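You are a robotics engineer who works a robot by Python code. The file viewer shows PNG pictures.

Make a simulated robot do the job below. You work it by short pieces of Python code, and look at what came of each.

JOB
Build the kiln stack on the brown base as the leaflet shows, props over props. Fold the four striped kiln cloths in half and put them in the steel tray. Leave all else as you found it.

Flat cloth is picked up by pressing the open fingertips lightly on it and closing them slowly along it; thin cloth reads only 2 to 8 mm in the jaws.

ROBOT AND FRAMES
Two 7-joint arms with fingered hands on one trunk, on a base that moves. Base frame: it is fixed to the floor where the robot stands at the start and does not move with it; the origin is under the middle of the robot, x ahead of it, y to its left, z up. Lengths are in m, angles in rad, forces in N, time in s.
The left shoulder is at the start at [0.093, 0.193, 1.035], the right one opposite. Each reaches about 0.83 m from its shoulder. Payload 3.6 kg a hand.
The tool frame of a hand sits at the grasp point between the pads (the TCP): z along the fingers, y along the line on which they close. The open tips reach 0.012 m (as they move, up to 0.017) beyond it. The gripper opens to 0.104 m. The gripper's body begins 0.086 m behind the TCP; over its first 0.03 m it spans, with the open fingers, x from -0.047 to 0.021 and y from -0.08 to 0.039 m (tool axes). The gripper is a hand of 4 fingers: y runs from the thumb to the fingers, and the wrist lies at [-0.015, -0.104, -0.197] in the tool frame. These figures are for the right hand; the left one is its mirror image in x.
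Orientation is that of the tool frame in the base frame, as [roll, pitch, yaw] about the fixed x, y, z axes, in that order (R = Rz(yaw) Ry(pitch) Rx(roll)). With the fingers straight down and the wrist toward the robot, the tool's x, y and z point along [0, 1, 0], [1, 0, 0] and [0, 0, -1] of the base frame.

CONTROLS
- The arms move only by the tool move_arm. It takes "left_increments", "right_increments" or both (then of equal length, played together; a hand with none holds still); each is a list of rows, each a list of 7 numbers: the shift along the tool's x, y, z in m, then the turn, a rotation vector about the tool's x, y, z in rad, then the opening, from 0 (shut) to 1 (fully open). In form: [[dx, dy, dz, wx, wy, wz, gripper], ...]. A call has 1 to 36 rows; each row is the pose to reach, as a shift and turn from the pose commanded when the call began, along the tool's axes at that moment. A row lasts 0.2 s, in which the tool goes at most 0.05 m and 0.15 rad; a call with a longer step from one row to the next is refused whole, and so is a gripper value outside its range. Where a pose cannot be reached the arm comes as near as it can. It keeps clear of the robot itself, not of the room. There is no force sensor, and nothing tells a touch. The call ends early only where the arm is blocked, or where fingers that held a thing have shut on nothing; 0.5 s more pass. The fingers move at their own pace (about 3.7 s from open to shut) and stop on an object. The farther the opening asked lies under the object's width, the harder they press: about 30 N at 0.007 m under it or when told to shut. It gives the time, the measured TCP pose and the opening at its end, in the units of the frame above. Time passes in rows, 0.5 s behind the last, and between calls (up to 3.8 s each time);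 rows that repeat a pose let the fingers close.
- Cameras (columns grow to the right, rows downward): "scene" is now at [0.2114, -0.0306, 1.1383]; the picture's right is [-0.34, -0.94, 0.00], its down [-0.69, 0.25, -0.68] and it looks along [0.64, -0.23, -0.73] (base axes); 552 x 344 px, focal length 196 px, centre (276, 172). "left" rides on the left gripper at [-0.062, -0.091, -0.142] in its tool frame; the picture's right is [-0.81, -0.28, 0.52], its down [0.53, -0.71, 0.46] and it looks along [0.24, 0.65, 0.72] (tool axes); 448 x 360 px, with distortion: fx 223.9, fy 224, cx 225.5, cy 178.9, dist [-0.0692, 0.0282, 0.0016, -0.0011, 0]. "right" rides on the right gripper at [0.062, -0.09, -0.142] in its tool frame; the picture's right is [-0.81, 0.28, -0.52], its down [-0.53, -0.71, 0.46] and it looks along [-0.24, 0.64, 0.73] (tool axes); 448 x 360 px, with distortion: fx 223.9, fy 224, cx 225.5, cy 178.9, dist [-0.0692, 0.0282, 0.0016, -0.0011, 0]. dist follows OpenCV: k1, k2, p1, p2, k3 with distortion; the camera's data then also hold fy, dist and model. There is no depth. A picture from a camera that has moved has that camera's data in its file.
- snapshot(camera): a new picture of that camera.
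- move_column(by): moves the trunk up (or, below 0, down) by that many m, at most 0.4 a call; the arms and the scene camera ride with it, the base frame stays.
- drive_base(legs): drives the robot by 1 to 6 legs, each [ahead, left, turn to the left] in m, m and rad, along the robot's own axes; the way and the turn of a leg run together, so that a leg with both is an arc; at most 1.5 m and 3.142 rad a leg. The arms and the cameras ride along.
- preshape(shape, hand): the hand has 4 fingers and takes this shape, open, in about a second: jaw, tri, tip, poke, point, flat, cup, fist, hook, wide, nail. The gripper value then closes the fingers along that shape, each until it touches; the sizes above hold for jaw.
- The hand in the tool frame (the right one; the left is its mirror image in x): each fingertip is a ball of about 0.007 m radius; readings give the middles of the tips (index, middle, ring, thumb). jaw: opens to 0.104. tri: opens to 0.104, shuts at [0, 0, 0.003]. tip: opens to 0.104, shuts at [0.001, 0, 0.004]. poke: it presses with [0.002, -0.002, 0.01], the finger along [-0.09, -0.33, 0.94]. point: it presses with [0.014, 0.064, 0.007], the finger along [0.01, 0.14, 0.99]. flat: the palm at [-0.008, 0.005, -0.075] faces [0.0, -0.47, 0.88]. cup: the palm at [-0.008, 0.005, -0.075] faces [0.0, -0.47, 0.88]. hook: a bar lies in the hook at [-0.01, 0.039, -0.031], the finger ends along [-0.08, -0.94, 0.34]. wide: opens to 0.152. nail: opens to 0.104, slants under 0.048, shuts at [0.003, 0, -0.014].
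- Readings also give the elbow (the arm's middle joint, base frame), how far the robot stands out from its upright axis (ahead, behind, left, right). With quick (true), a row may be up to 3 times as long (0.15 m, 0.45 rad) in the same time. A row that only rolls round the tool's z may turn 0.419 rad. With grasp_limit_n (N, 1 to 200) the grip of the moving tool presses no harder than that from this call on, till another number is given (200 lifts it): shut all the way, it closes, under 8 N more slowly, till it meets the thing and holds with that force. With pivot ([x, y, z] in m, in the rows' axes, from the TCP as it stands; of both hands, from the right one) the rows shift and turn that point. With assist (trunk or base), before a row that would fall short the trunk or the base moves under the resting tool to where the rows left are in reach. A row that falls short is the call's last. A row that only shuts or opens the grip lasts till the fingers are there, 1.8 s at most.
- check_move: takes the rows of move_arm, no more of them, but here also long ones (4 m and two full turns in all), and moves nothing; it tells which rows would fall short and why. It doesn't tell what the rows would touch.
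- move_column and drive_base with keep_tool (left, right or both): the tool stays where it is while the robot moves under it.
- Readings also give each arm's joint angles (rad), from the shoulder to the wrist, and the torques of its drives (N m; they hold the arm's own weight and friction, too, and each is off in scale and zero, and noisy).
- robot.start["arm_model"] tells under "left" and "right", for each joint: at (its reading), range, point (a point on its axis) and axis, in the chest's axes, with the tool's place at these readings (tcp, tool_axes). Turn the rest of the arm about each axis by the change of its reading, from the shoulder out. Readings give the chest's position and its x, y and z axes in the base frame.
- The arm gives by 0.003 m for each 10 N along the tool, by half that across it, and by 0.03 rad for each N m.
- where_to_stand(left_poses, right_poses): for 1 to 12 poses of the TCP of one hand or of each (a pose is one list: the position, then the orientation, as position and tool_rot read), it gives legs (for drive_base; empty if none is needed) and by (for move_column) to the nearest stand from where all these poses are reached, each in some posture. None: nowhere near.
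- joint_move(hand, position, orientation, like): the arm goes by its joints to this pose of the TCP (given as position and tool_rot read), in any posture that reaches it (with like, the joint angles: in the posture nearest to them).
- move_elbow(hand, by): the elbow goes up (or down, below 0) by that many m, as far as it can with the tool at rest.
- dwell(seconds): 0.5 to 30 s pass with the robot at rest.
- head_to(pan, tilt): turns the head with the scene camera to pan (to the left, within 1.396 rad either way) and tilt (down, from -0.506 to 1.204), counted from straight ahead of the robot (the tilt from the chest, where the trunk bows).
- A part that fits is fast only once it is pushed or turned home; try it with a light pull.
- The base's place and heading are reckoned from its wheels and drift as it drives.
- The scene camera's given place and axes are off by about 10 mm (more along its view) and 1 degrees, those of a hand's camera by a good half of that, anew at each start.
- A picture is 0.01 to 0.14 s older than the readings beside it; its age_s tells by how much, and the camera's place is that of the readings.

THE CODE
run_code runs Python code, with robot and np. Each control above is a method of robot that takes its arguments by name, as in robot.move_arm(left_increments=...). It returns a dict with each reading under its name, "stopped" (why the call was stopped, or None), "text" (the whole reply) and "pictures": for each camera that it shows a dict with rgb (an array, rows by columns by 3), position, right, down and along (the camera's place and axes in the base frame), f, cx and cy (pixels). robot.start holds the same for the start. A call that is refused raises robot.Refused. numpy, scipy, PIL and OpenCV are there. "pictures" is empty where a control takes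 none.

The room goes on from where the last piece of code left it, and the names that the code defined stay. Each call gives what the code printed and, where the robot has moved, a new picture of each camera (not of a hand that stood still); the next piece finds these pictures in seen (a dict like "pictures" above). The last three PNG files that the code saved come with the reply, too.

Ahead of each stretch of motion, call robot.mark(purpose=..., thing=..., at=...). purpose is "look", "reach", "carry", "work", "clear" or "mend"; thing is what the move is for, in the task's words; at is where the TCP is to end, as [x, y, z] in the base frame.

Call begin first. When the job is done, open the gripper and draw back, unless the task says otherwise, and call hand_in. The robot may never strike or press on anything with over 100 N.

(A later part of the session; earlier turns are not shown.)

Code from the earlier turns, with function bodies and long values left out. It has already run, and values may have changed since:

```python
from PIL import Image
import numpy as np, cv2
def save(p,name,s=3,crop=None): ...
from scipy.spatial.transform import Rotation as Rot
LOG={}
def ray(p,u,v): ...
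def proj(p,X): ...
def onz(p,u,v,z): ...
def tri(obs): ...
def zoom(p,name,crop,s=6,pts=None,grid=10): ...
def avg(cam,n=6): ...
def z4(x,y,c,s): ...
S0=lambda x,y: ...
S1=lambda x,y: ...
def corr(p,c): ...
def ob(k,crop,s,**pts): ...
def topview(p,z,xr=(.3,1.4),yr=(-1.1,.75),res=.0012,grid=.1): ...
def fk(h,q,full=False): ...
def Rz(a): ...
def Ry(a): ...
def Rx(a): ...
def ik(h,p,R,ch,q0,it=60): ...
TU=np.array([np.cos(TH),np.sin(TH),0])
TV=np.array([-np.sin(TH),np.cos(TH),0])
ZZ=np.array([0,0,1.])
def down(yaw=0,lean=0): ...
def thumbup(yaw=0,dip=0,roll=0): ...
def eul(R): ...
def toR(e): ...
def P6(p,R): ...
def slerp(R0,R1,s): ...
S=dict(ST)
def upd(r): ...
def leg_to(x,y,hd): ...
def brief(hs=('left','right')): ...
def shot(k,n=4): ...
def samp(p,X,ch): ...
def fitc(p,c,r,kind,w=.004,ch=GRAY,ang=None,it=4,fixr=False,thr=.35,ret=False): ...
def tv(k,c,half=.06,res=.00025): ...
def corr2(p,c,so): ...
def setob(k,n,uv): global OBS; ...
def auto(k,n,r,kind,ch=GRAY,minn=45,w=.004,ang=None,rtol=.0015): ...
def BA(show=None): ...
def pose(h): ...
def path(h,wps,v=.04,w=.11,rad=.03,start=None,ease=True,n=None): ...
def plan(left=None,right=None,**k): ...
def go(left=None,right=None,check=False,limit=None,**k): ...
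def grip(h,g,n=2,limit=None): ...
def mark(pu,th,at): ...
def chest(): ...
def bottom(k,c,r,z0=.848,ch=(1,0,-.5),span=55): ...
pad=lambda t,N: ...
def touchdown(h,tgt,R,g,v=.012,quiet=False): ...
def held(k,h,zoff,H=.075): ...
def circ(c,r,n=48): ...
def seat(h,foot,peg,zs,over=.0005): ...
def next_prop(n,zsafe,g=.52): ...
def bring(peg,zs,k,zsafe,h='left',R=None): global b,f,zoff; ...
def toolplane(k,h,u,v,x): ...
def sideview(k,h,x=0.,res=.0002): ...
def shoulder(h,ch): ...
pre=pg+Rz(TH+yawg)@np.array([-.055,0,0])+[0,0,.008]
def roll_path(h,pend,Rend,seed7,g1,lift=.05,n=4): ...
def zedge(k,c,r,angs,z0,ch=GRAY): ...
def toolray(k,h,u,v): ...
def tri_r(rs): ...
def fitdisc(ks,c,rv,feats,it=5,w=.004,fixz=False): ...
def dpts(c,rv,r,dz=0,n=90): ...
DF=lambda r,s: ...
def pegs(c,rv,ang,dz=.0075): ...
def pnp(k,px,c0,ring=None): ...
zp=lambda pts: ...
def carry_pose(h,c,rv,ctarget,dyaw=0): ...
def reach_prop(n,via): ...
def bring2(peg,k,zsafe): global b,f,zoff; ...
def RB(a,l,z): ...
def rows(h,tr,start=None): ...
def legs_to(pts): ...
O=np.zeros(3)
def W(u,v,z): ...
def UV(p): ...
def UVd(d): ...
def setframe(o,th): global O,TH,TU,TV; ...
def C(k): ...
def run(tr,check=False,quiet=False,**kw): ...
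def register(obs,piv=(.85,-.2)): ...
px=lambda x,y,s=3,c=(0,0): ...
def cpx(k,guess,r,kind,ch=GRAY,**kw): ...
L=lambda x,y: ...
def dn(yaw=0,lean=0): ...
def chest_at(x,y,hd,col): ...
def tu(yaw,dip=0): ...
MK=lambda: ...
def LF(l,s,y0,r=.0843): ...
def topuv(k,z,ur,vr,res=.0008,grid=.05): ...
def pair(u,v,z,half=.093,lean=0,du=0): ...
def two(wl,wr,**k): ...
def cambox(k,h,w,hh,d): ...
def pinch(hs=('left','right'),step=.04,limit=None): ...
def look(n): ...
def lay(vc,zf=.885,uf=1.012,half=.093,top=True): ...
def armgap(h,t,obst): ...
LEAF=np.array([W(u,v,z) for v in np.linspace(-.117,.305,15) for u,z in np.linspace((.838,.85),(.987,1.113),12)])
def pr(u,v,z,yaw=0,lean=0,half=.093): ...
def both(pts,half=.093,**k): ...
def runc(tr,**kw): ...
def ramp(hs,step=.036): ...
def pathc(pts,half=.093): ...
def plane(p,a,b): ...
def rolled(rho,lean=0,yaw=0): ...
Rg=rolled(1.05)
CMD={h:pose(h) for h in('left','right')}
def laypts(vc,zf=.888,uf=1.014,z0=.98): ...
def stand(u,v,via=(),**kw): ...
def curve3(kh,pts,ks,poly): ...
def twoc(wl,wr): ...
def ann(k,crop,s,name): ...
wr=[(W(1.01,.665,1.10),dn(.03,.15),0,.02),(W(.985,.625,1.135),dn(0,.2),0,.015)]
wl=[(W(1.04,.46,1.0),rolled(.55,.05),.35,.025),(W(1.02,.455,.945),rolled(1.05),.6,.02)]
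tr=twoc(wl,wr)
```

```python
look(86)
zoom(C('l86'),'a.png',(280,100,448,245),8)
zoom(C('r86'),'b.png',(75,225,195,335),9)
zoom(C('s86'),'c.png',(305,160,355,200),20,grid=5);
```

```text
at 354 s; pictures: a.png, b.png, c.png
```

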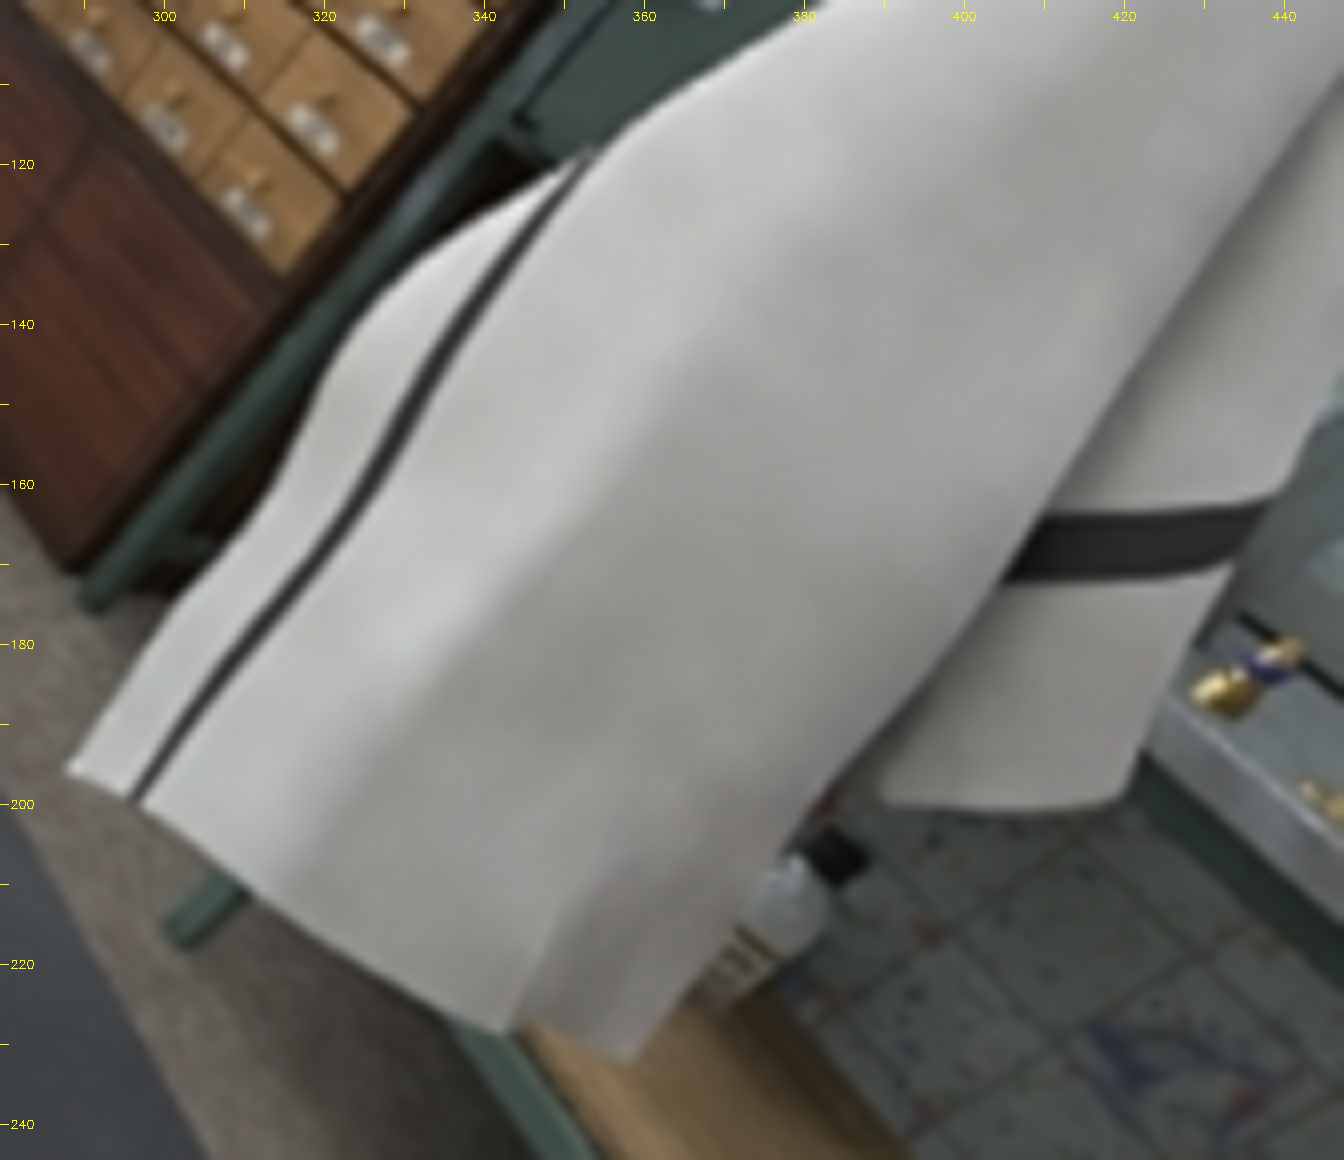

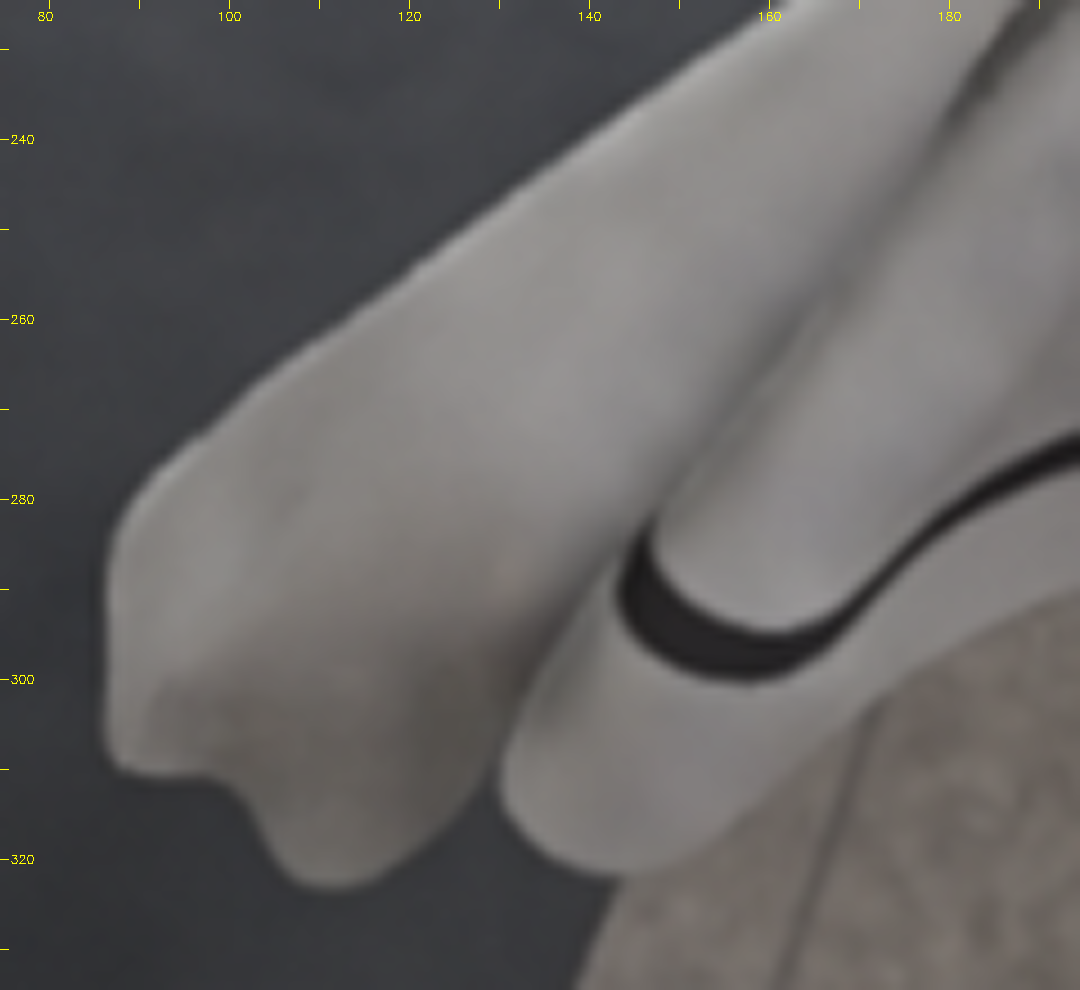

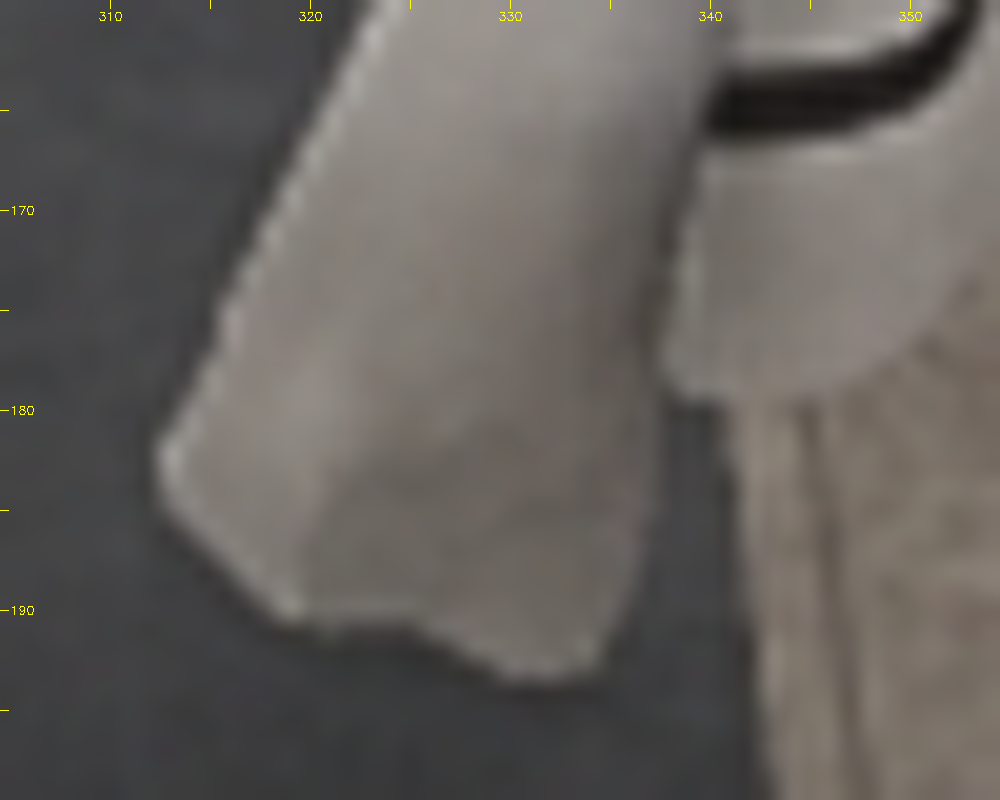

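```python
P={}
for nm,o in {'k1':[(C('l86'),314,213),(C('r86'),87,286),(C('s86'),312.5,183)],'k2':[(C('l86'),342,228.5),(C('r86'),87.5,309.5),(C('s86'),319,190.3)],'k3':[(C('l86'),357.5,232),(C('r86'),108,322.5),(C('s86'),330.5,193.3)]}.items():
    X,e=tri(o);P[nm]=X;print(nm,UV(X),e,np.linalg.norm(X-pose('right')[0]).round(3))
pin=pose('right')[0]
for nm,(x,y) in {'C1':(288,196),'stripe':(296.5,199.5)}.items():
    o,d=ray(C('l86'),x,y)
    for s in np.arange(.22,.40,.02):
        X=o+d/np.linalg.norm(d)*s;print(nm,round(s,2),UV(X).round(3),'to pinch',np.linalg.norm(X-pin).round(3),'to k1',np.linalg.norm(X-P['k1']).round(3),proj(C('s86'),X).round(0))
```

```text
k1 [1.0059 0.5583 0.9523] [array([ 0.7, -0.4]), array([-0.5, -2.4]), array([0.5, 1. ])] 0.195
k2 [1.0297 0.5725 0.9598] [array([-0.2, -0.4]), array([-1.3, -0.6]), array([0.6, 0.2])] 0.187
k3 [1.0333 0.5985 0.9586] [array([-0.2, -0. ]), array([-0.9, -0.1]), array([ 0.5, -0.1])] 0.184
C1 0.22 [0.994 0.521 0.96 ] to pinch 0.204 to k1 0.04 [[298. 177.]]
C1 0.24 [0.984 0.535 0.95 ] to pinch 0.205 to k1 0.032 [[304. 177.]]
C1 0.26 [0.974 0.55  0.941] to pinch 0.208 to k1 0.035 [[309. 177.]]
C1 0.28 [0.964 0.564 0.931] to pinch 0.213 to k1 0.047 [[314. 177.]]
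C1 0.3 [0.954 0.579 0.921] to pinch 0.219 to k1 0.063 [[319. 177.]]
C1 0.32 [0.944 0.593 0.912] to pinch 0.228 to k1 0.081 [[324. 177.]]
C1 0.34 [0.934 0.608 0.902] to pinch 0.237 to k1 0.1 [[328. 177.]]
C1 0.36 [0.925 0.622 0.893] to pinch 0.248 to k1 0.119 [[332. 177.]]
C1 0.38 [0.915 0.637 0.883] to pinch 0.26 to k1 0.139 [[336. 177.]]
stripe 0.22 [1.    0.526 0.962] to pinch 0.199 to k1 0.034 [[300. 178.]]
stripe 0.24 [0.991 0.541 0.953] to pinch 0.2 to k1 0.023 [[306. 178.]]
stripe 0.26 [0.981 0.556 0.943] to pinch 0.203 to k1 0.026 [[312. 179.]]
stripe 0.28 [0.972 0.571 0.934] to pinch 0.207 to k1 0.041 [[317. 179.]]
stripe 0.3 [0.962 0.586 0.925] to pinch 0.214 to k1 0.058 [[322. 179.]]
stripe 0.32 [0.953 0.601 0.916] to pinch 0.222 to k1 0.077 [[327. 179.]]
stripe 0.34 [0.944 0.616 0.906] to pinch 0.231 to k1 0.097 [[331. 179.]]
stripe 0.36 [0.934 0.631 0.897] to pinch 0.242 to k1 0.116 [[336. 179.]]
stripe 0.38 [0.925 0.646 0.888] to pinch 0.254 to k1 0.136 [[340. 179.]]
at 354 s; pictures: none, as the robot has not moved
```

```python
print(S["right joints allow a turn about the tool's z of"],S["left joints allow a turn about the tool's z of"])
for nm,o in {'lobe2 bottom':[(C('l86'),415,200.5),(C('r86'),141,321.5),(C('s86'),343,179.5)],'lobe2 stripe':[(C('l86'),432,167),(C('r86'),156,297),(C('s86'),346,164.7)],'nearR':[(C('r86'),227,300),(C('s86'),380.5,159.5)]}.items():
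    X,e=tri(o);print(nm,UV(X),e)
# visual hull of the main lobe at several heights
def mask(k,poly,s=4):
    m=np.zeros((LOG[k]['rgb'].shape[0]*s,LOG[k]['rgb'].shape[1]*s),np.uint8);cv2.fillPoly(m,[(np.array(poly)*s+s/2).astype(np.int32)],1);return m
MS={'l86':mask('l86',[(288,196),(301,174),(313,160),(322,141),(330,132),(353,119),(382,100),(447,62),(447,109),(420,147),(405,172),(380,202),(358,232),(342,228.5),(314,213)]),
    'r86':mask('r86',[(86.5,286),(90,278),(120,254),(162,225),(205,205),(188,227),(150,277),(131,305),(127,315),(118,321.5),(108,322.5),(100,311),(87,310)]),
    's86':mask('s86',[(312.5,183),(316,174),(324,159),(340,130),(353,112),(346,135),(341,160),(338,175),(336.5,187),(334,193),(330,193.5),(325,190.7),(319,190.5)])}
ims=[]
for z in(.975,.99,1.005):
    us=np.arange(.90,1.08,.0004);vs=np.arange(.52,.68,.0004);U,V=np.meshgrid(us,vs,indexing='ij');X=O+U.ravel()[:,None]*TU+V.ravel()[:,None]*TV+z*ZZ
    ch=[]
    for k,m in MS.items():
        uv=(proj(C(k),X)*4+2).astype(np.float32);ch.append(cv2.remap(m*200,uv[:,0].reshape(U.shape),uv[:,1].reshape(U.shape),cv2.INTER_NEAREST))
    im=np.ascontiguousarray(np.stack(ch,-1))
    for u in np.arange(.9,1.08,.02): r=int((u-.9)/.0004);im[r,::4]=255;cv2.putText(im,'%.2f'%u,(2,r+12),0,.4,(255,255,0),1)
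    for v in np.arange(.52,.679,.02): c=int((v-.52)/.0004);im[::4,c]=255;cv2.putText(im,'%.2f'%v,(c+2,440),0,.4,(255,255,0),1)
    ims.append(im)
Image.fromarray(np.hstack(ims)).save('a.png')
```

```text
[1.745, -4.014] [6.283, -3.142]
lobe2 bottom [1.036  0.6155 1.0146] [array([-0.8, -0.1]), array([-4. , -0.8]), array([ 2. , -0.2])]
lobe2 stripe [1.0223 0.6138 1.0447] [array([-0.7, -0.1]), array([-2.8, -0.3]), array([ 1.4, -0.3])]
nearR [0.9944 0.6882 1.0418] [array([-2.2, -0.6]), array([ 1.3, -0.3])]
at 354 s; pictures: a.png
```

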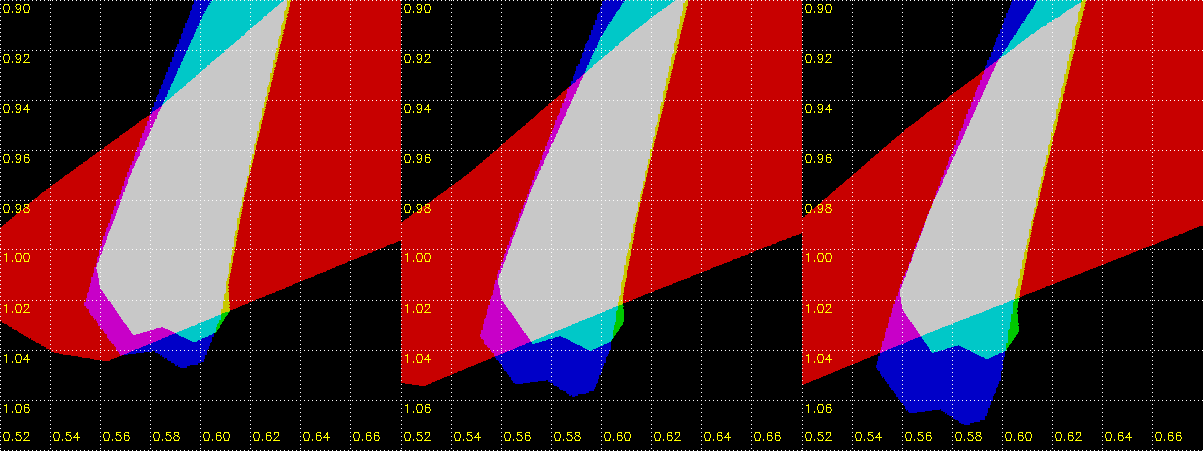

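```python
pin=CMD['right'][0];YR=-.9
Ry=Rz(YR)
apex0=W(1.0245,.588,.985);apex=pin+Ry@(apex0-pin);print(UV(apex))
Rg=Rz(.52)@rolled(1.28);print(UVd(Rg[:,2]),UVd(Rg[:,1]))
pre=apex-.04*Rg[:,2]
tr=twoc([(pre,Rg,.68,.015)],[(pin,Ry@CMD['right'][1],0,.02)])
tr={'left':path('left',[(pre,Rg,.68,.015)],start=CMD['left'],n=15),'right':path('right',[(pin,Ry@CMD['right'][1],0,.02)],start=CMD['right'],n=15)}
if run(tr,check=True):
    mark('mend','white kiln cloth',pre)
    runc(tr);brief()
    look(87)
    zoom(C('s87'),'a.png',(240,80,420,240),6);
```

```text
[0.9806 0.5711 0.985 ]
Traceback (most recent call last):
  File "code127", line 4, in <module>
    Rg=Rz(.52)@rolled(1.28);print(UVd(Rg[:,2]),UVd(Rg[:,1]))
               ~~~~~~^^^^^^
  File "code97", line 2, in rolled
    R=dn(yaw,lean);return Rot.from_rotvec(TU*rho).as_matrix()@R
  File "code55", line 6, in dn
    def dn(yaw=0,lean=0): return down(np.pi+yaw,lean)
                                 ~~~~^^^^^^^^^^^^^^^^
  File "code10", line 36, in down
    def down(yaw=0,lean=0): return Rz(TH+yaw)@Ry(-lean)@RD      # lean>0: fingers point ahead
                                              ~~^^^^^^^
TypeError: 'numpy.ndarray' object is not callable
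at 354 s; pictures: none, as the robot has not moved
```

```python
RYAW=Ry
Ry=lambda a:Rot.from_rotvec([0,a,0]).as_matrix()
print(Rot.from_matrix(dn(0,.2)@CMD['right'][1].T).magnitude())
Rg=Rz(.52)@rolled(1.28);print(UVd(Rg[:,2]),UVd(Rg[:,1]))
pre=apex-.04*Rg[:,2]
tr={'left':path('left',[(pre,Rg,.68,.015)],start=CMD['left'],n=15),'right':path('right',[(pin,RYAW@CMD['right'][1],0,.02)],start=CMD['right'],n=15)}
if run(tr,check=True):
    mark('mend','white kiln cloth',pre)
    runc(tr);brief()
    look(87)
    zoom(C('s87'),'a.png',(240,80,420,240),6);
```

```text
2.2155901935749288e-16
[-0.476   0.8314 -0.2867] [-0.8678 -0.4969  0.    ]
every row is in reach
t 357.5 None
left [0.9987 0.5374 0.9959] err mm [-0.9 -0.4 -0.6] w 0.0696 [[-0.007, 0.0414, 0.0036], [0.0102, 0.0423, 0.0034], [0.0278, 0.0416, -0.0003], [0.0, -0.0432, 0.0029]]
right [0.9847 0.6253 1.1338] err mm [-0.3  0.3 -1.2] w 0.0004 [[0.0064, 0.0092, 0.0047], [-0.0114, 0.008, 0.0037], [-0.0284, 0.0014, -0.0006], [-0.0006, 0.0004, -0.0007]]
t 357.5 stopped None base [1.5627, 0.2334, 2.986] chest [1.5314, 0.2385, 1.235]
left UV [0.9987 0.5374 0.9959] rot [3.13, 1.283, -1.252] w 0.0696 q [0.564, 0.405, -0.71, 2.178, -0.223, -0.813, 2.023] elbow [1.37 0.22 0.94]
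right UV [0.9847 0.6253 1.1338] rot [2.943, -0.003, -2.657] w 0.0004 q [2.377, 0.419, -1.789, 1.895, 1.286, -1.993, 2.25] elbow [1.15 0.8  1.34]
at 359 s; pictures: scene, right, left, c.png, a.png
```

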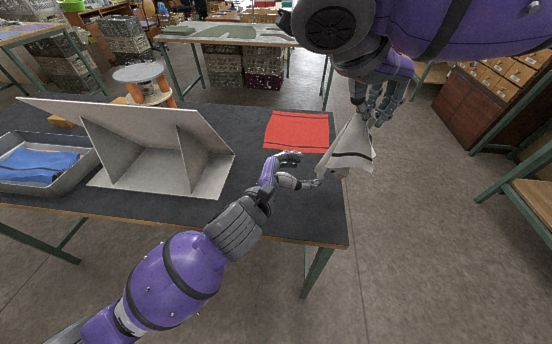

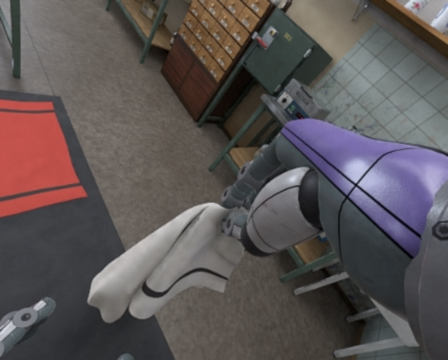

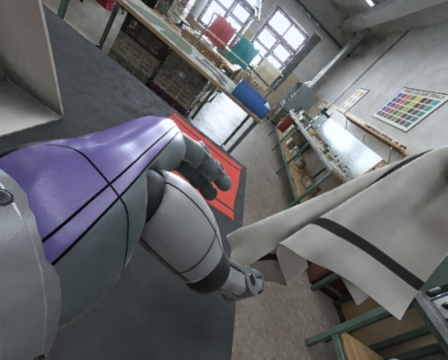

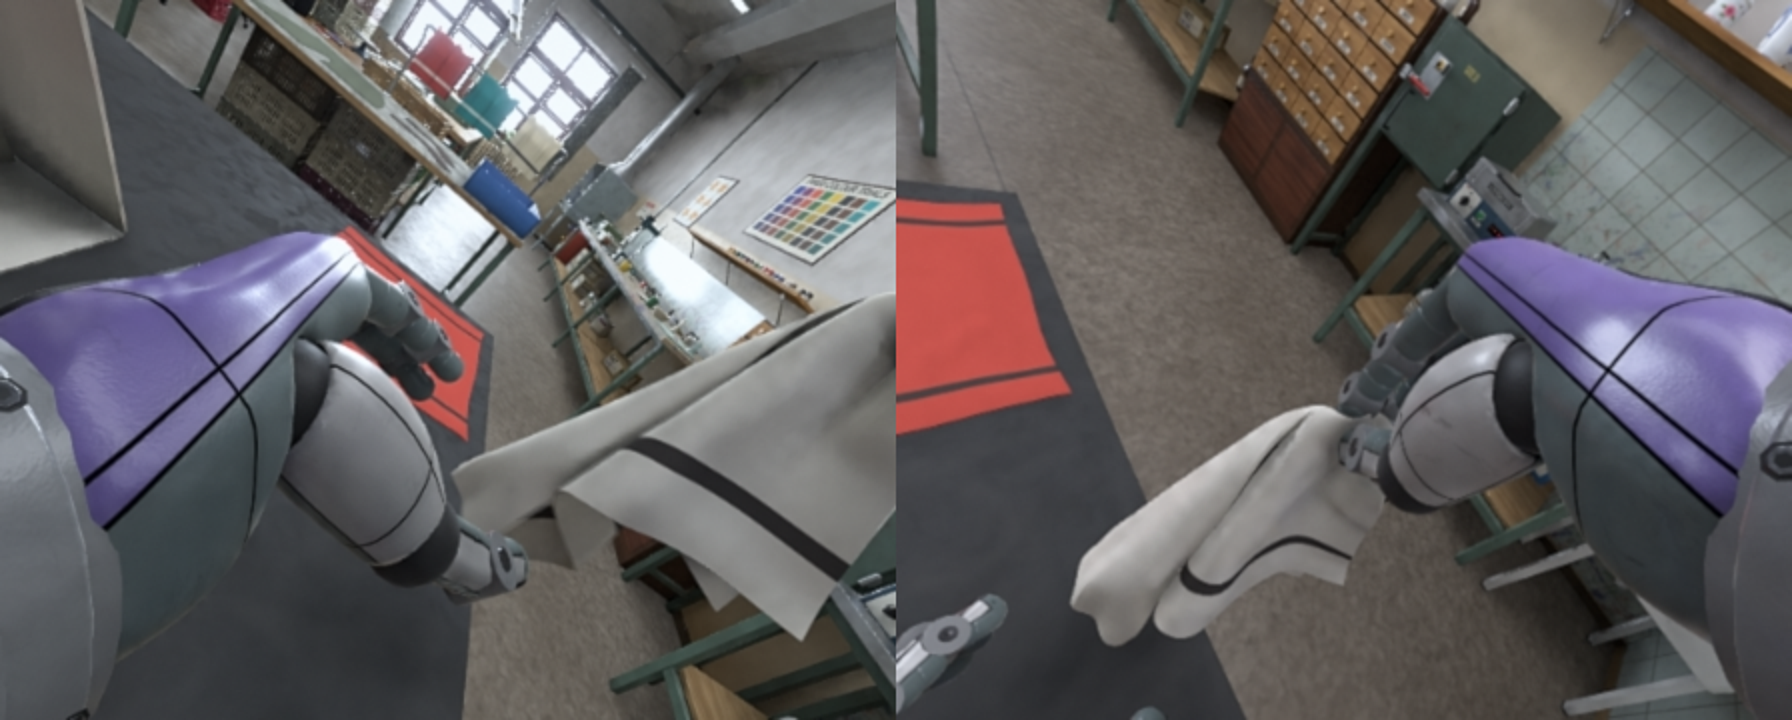

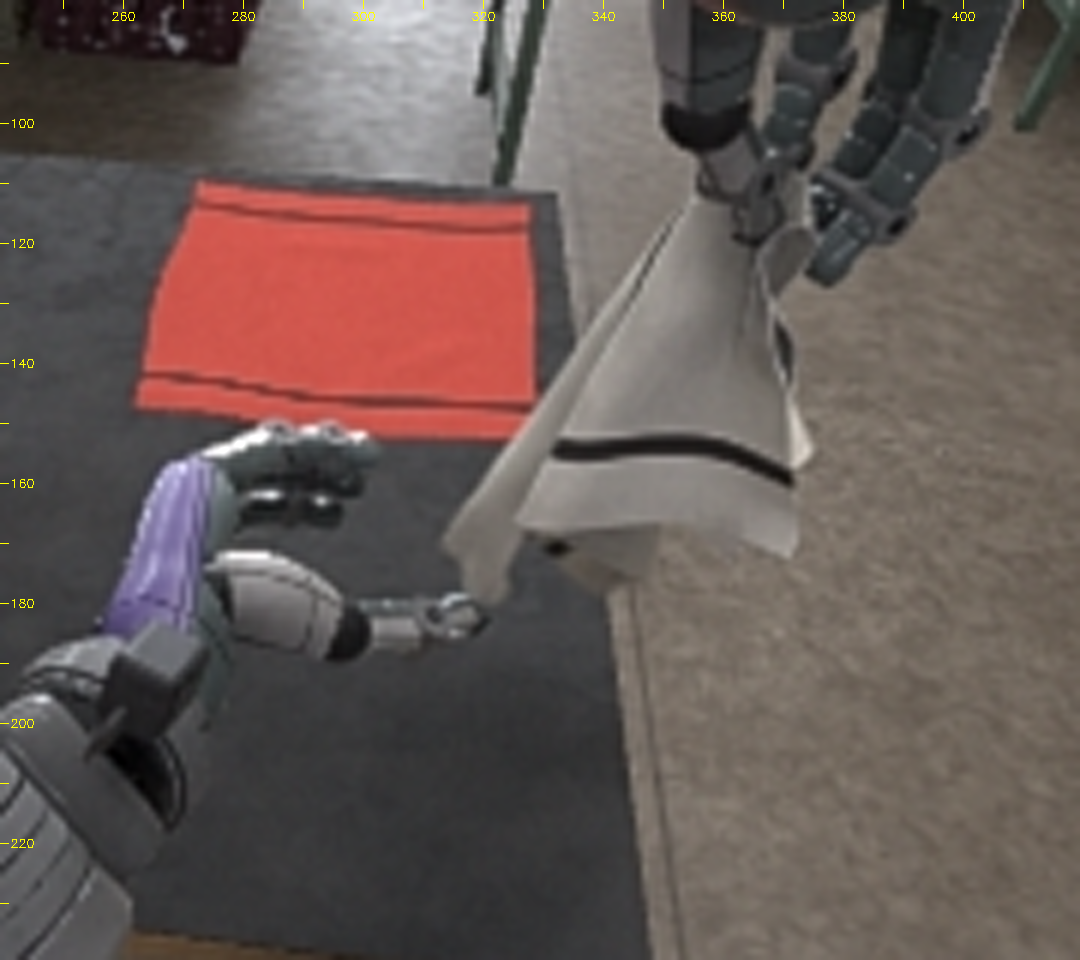

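```python
for nm,X0 in P.items():
    X=pin+RYAW@(X0-pin);print(nm,'pred',UV(X).round(4),[proj(C(k),X)[0].round(1).tolist() for k in('l87','r87','s87')])
X,e=tri([(C('l87'),225.5,237.5),(C('r87'),87.5,303),(C('s87'),313,169.5)]);print('k2',UV(X),e)
X,e=tri([(C('r87'),108,322),(C('s87'),318,180)]);print('k3',UV(X),e)
X,e=tri([(C('l87'),279,246),(C('r87'),131,307),(C('s87'),325.5,167)]);print('lobe2',UV(X),e)
pg=apex+.021*Rg[:,2]
tips=np.array([pg+Rg@np.array(t) for t in S['left_fingertips']]+[pg]);print([UV(t).round(3).tolist() for t in tips])
zoom(C('l87'),'a.png',(190,160,350,310),7,pts=tips);zoom(C('r87'),'b.png',(40,230,200,360),7,pts=tips);zoom(C('s87'),'c.png',(290,140,360,200),14,pts=tips);
```

```text
k1 pred [0.9457 0.5672 0.9523] [[230.4, 231.1], [88.3, 283.9], [316.5, 166.5]]
k2 pred [0.9716 0.5573 0.9598] [[224.9, 239.3], [88.1, 309.2], [313.1, 171.5]]
k3 pred [0.9943 0.5706 0.9586] [[232.6, 265.9], [108.9, 322.7], [318.5, 179.1]]
k2 [0.9655 0.5582 0.9588] [array([ 0.2, -1.5]), array([-0.6,  0.4]), array([0.4, 0.5])]
k3 [0.993  0.5707 0.9539] [array([-0.5,  0.4]), array([ 0.2, -0. ])]
lobe2 [0.9948 0.5804 1.0044] [array([-0.9, -0.5]), array([-0.6,  1.1]), array([ 0.7, -0.2])]
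[[0.932, 0.573, 0.985], [0.934, 0.568, 0.968], [0.939, 0.561, 0.952], [1.007, 0.612, 0.978], [0.971, 0.589, 0.979]]
at 359 s; pictures: a.png, b.png, c.png
```

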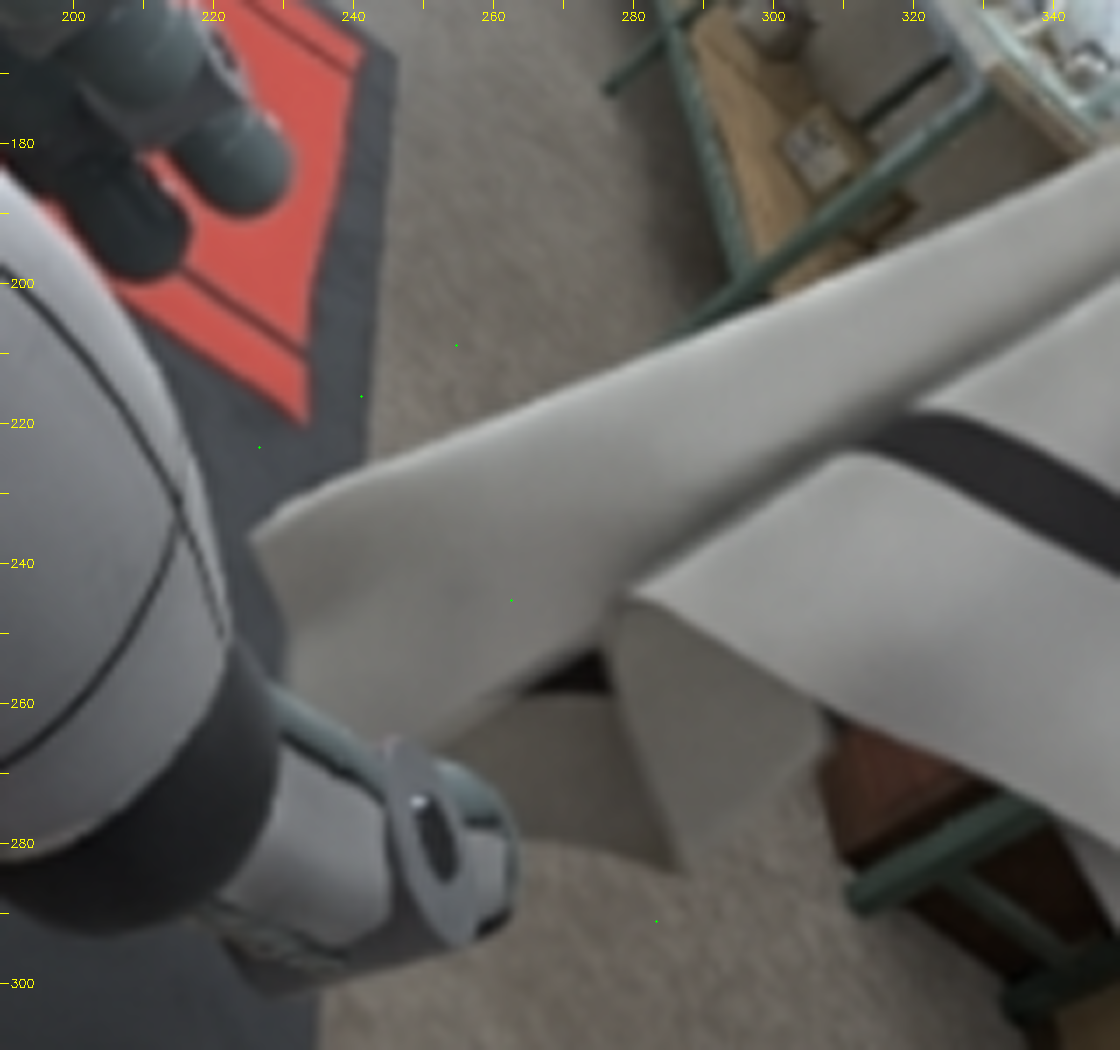

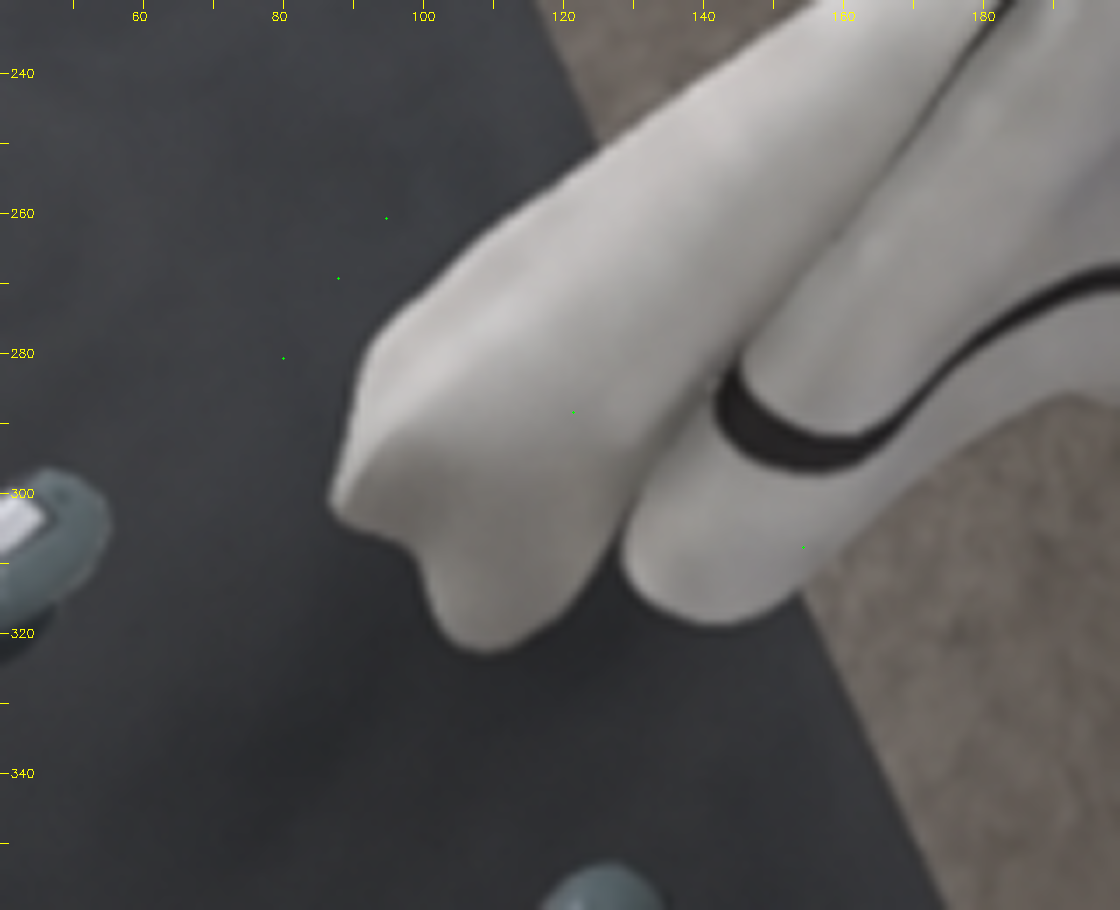

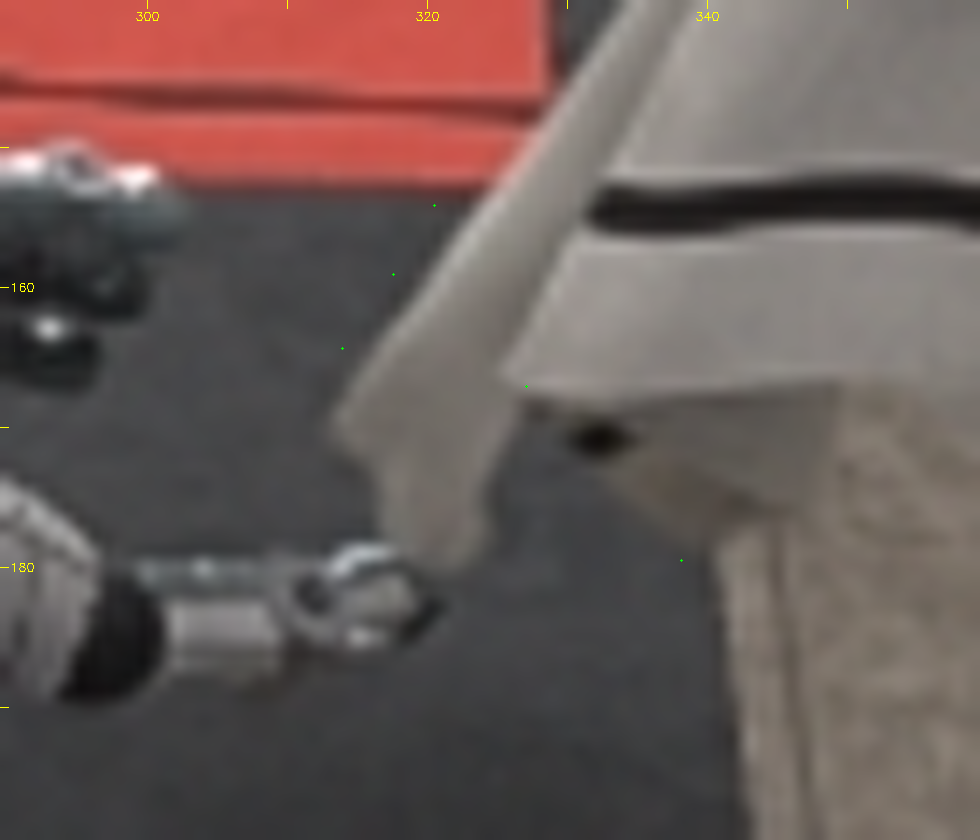

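```python
pg=apex+.018*Rg[:,2]+.002*Rg[:,1]
mark('mend','white kiln cloth',pg)
runc({'left':path('left',[(pg,Rg,.68,.012)],start=CMD['left'])})
look(88)
zoom(C('s88'),'a.png',(280,120,380,200),11);
```

```text
t 360.8 None
left [0.9694 0.5852 0.9798] err mm [-0.9  0.1 -0. ] w 0.0696 [[-0.007, 0.0414, 0.0036], [0.0102, 0.0423, 0.0034], [0.0278, 0.0416, -0.0003], [0.0, -0.0432, 0.0029]]
at 361 s; pictures: scene, left, c.png, a.png
```

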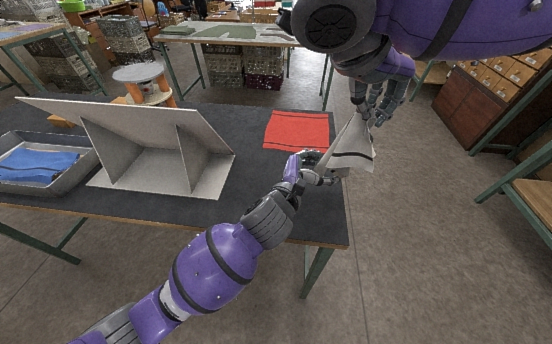

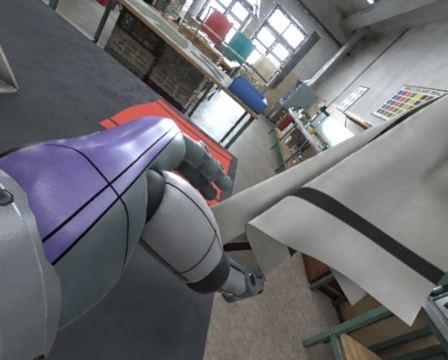

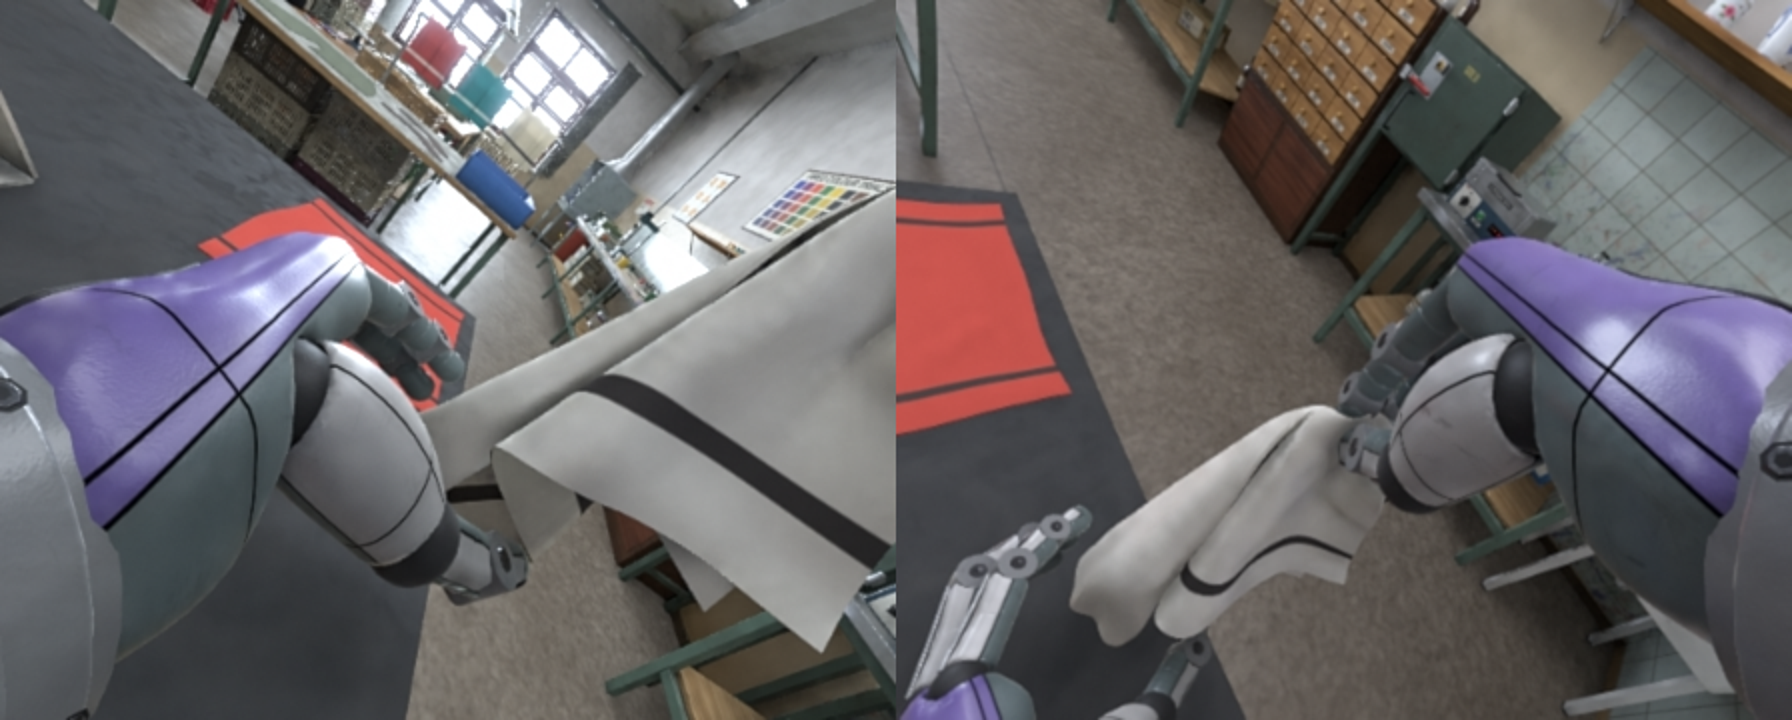

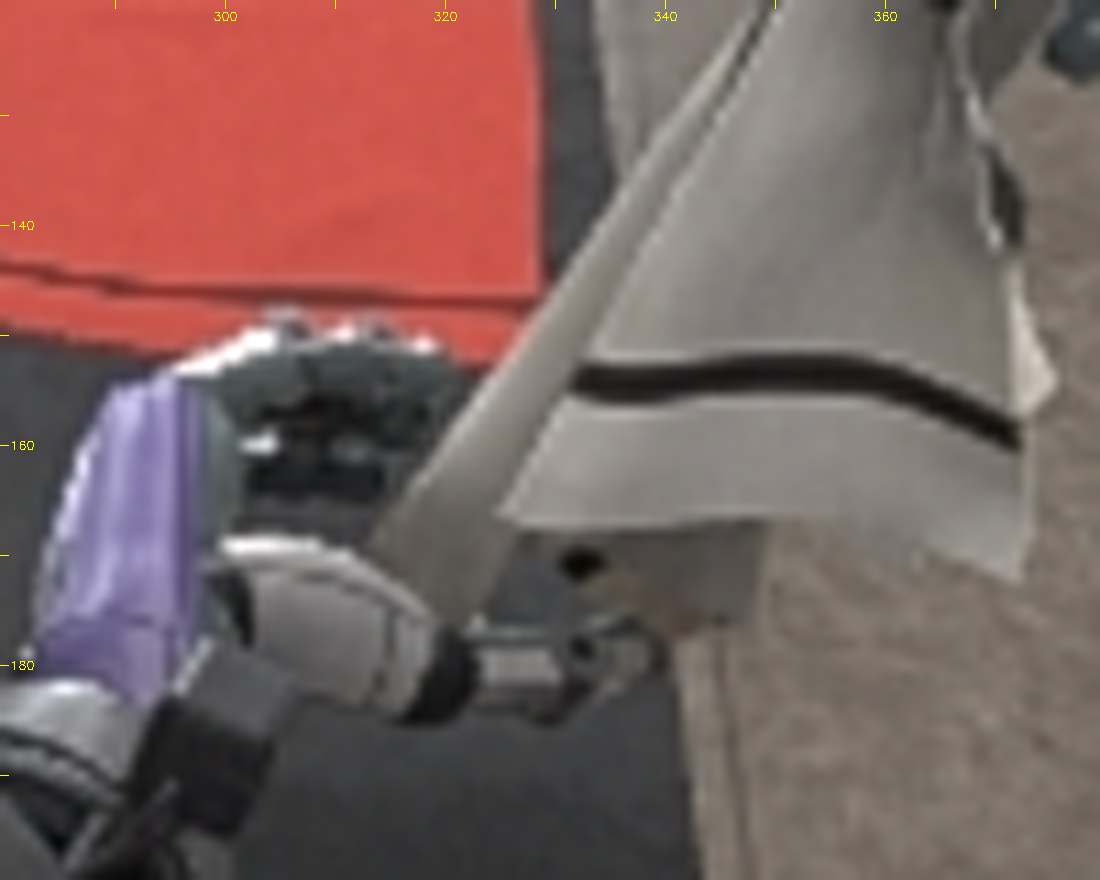

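```python
zoom(C('l88'),'a.png',(200,190,320,310),8)
p,R=pose('left')
for nm,o in {'hem low':[(C('l88'),264.5,281),(C('l87'),287,284)],'hem top':[(C('l88'),247,225),(C('l87'),279,245)],'stripe':[(C('l88'),235,247),(C('l87'),270,256.5),(C('s88'),332.5,170.7)]}.items():
    X,e=tri(o);print(nm,UV(X).round(3),'tool',(R.T@(X-p)).round(3),e,proj(C('s88'),X).round(1))
```

```text
hem low [0.981 0.636 0.965] tool [ 0.004 -0.035  0.041] [array([ 0.1, -1.2]), array([-0.,  1.])] [[345.8 175.9]]
hem top [0.994 0.581 1.005] tool [-0.02  -0.019 -0.022] [array([-0.,  0.]), array([ 0., -0.])] [[326.5 166.3]]
stripe [0.975 0.601 0.973] tool [ 0.004 -0.013  0.013] [array([ 4.2, -0.8]), array([-2.4,  2. ]), array([-0.6, -0.3])] [[331.9 170.4]]
at 361 s; pictures: a.png
```

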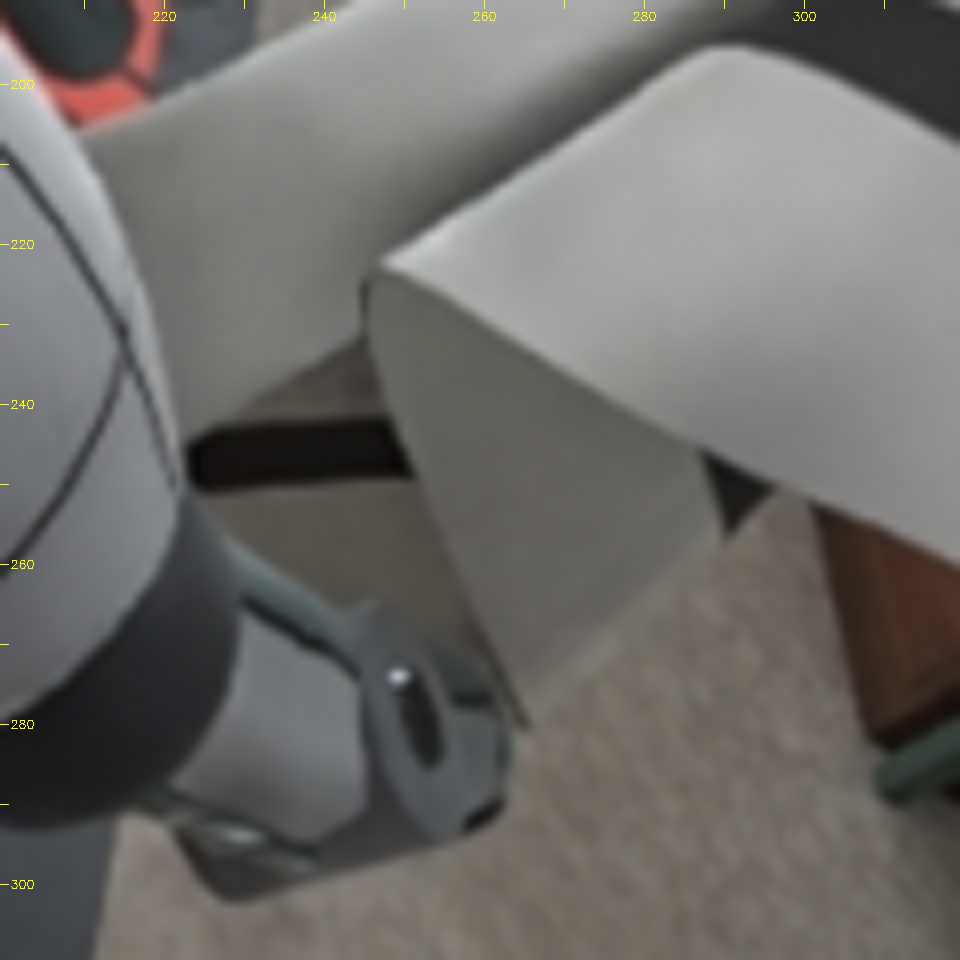

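```python
pg2=pg+Rg@np.array([.006,0,-.004])
gs=list(np.arange(.66,.12,-.045))+[0,0]
runc({'left':[(pg+(pg2-pg)*min(1,(i+1)/2),Rg,g) for i,g in enumerate(gs)]})
look(89)
zoom(C('s89'),'a.png',(280,120,380,200),11);zoom(C('r89'),'b.png',(40,200,240,360),6);
```

```text
t 365.4 None
left [0.9721 0.5802 0.975 ] err mm [-0.9 -0.  -0.2] w 0.0081 [[-0.0009, 0.0149, 0.0044], [0.0113, 0.0094, 0.0014], [0.0279, 0.0087, 0.0007], [0.0004, 0.0019, -0.0026]]
at 367 s; pictures: scene, left, c.png, a.png, b.png
```

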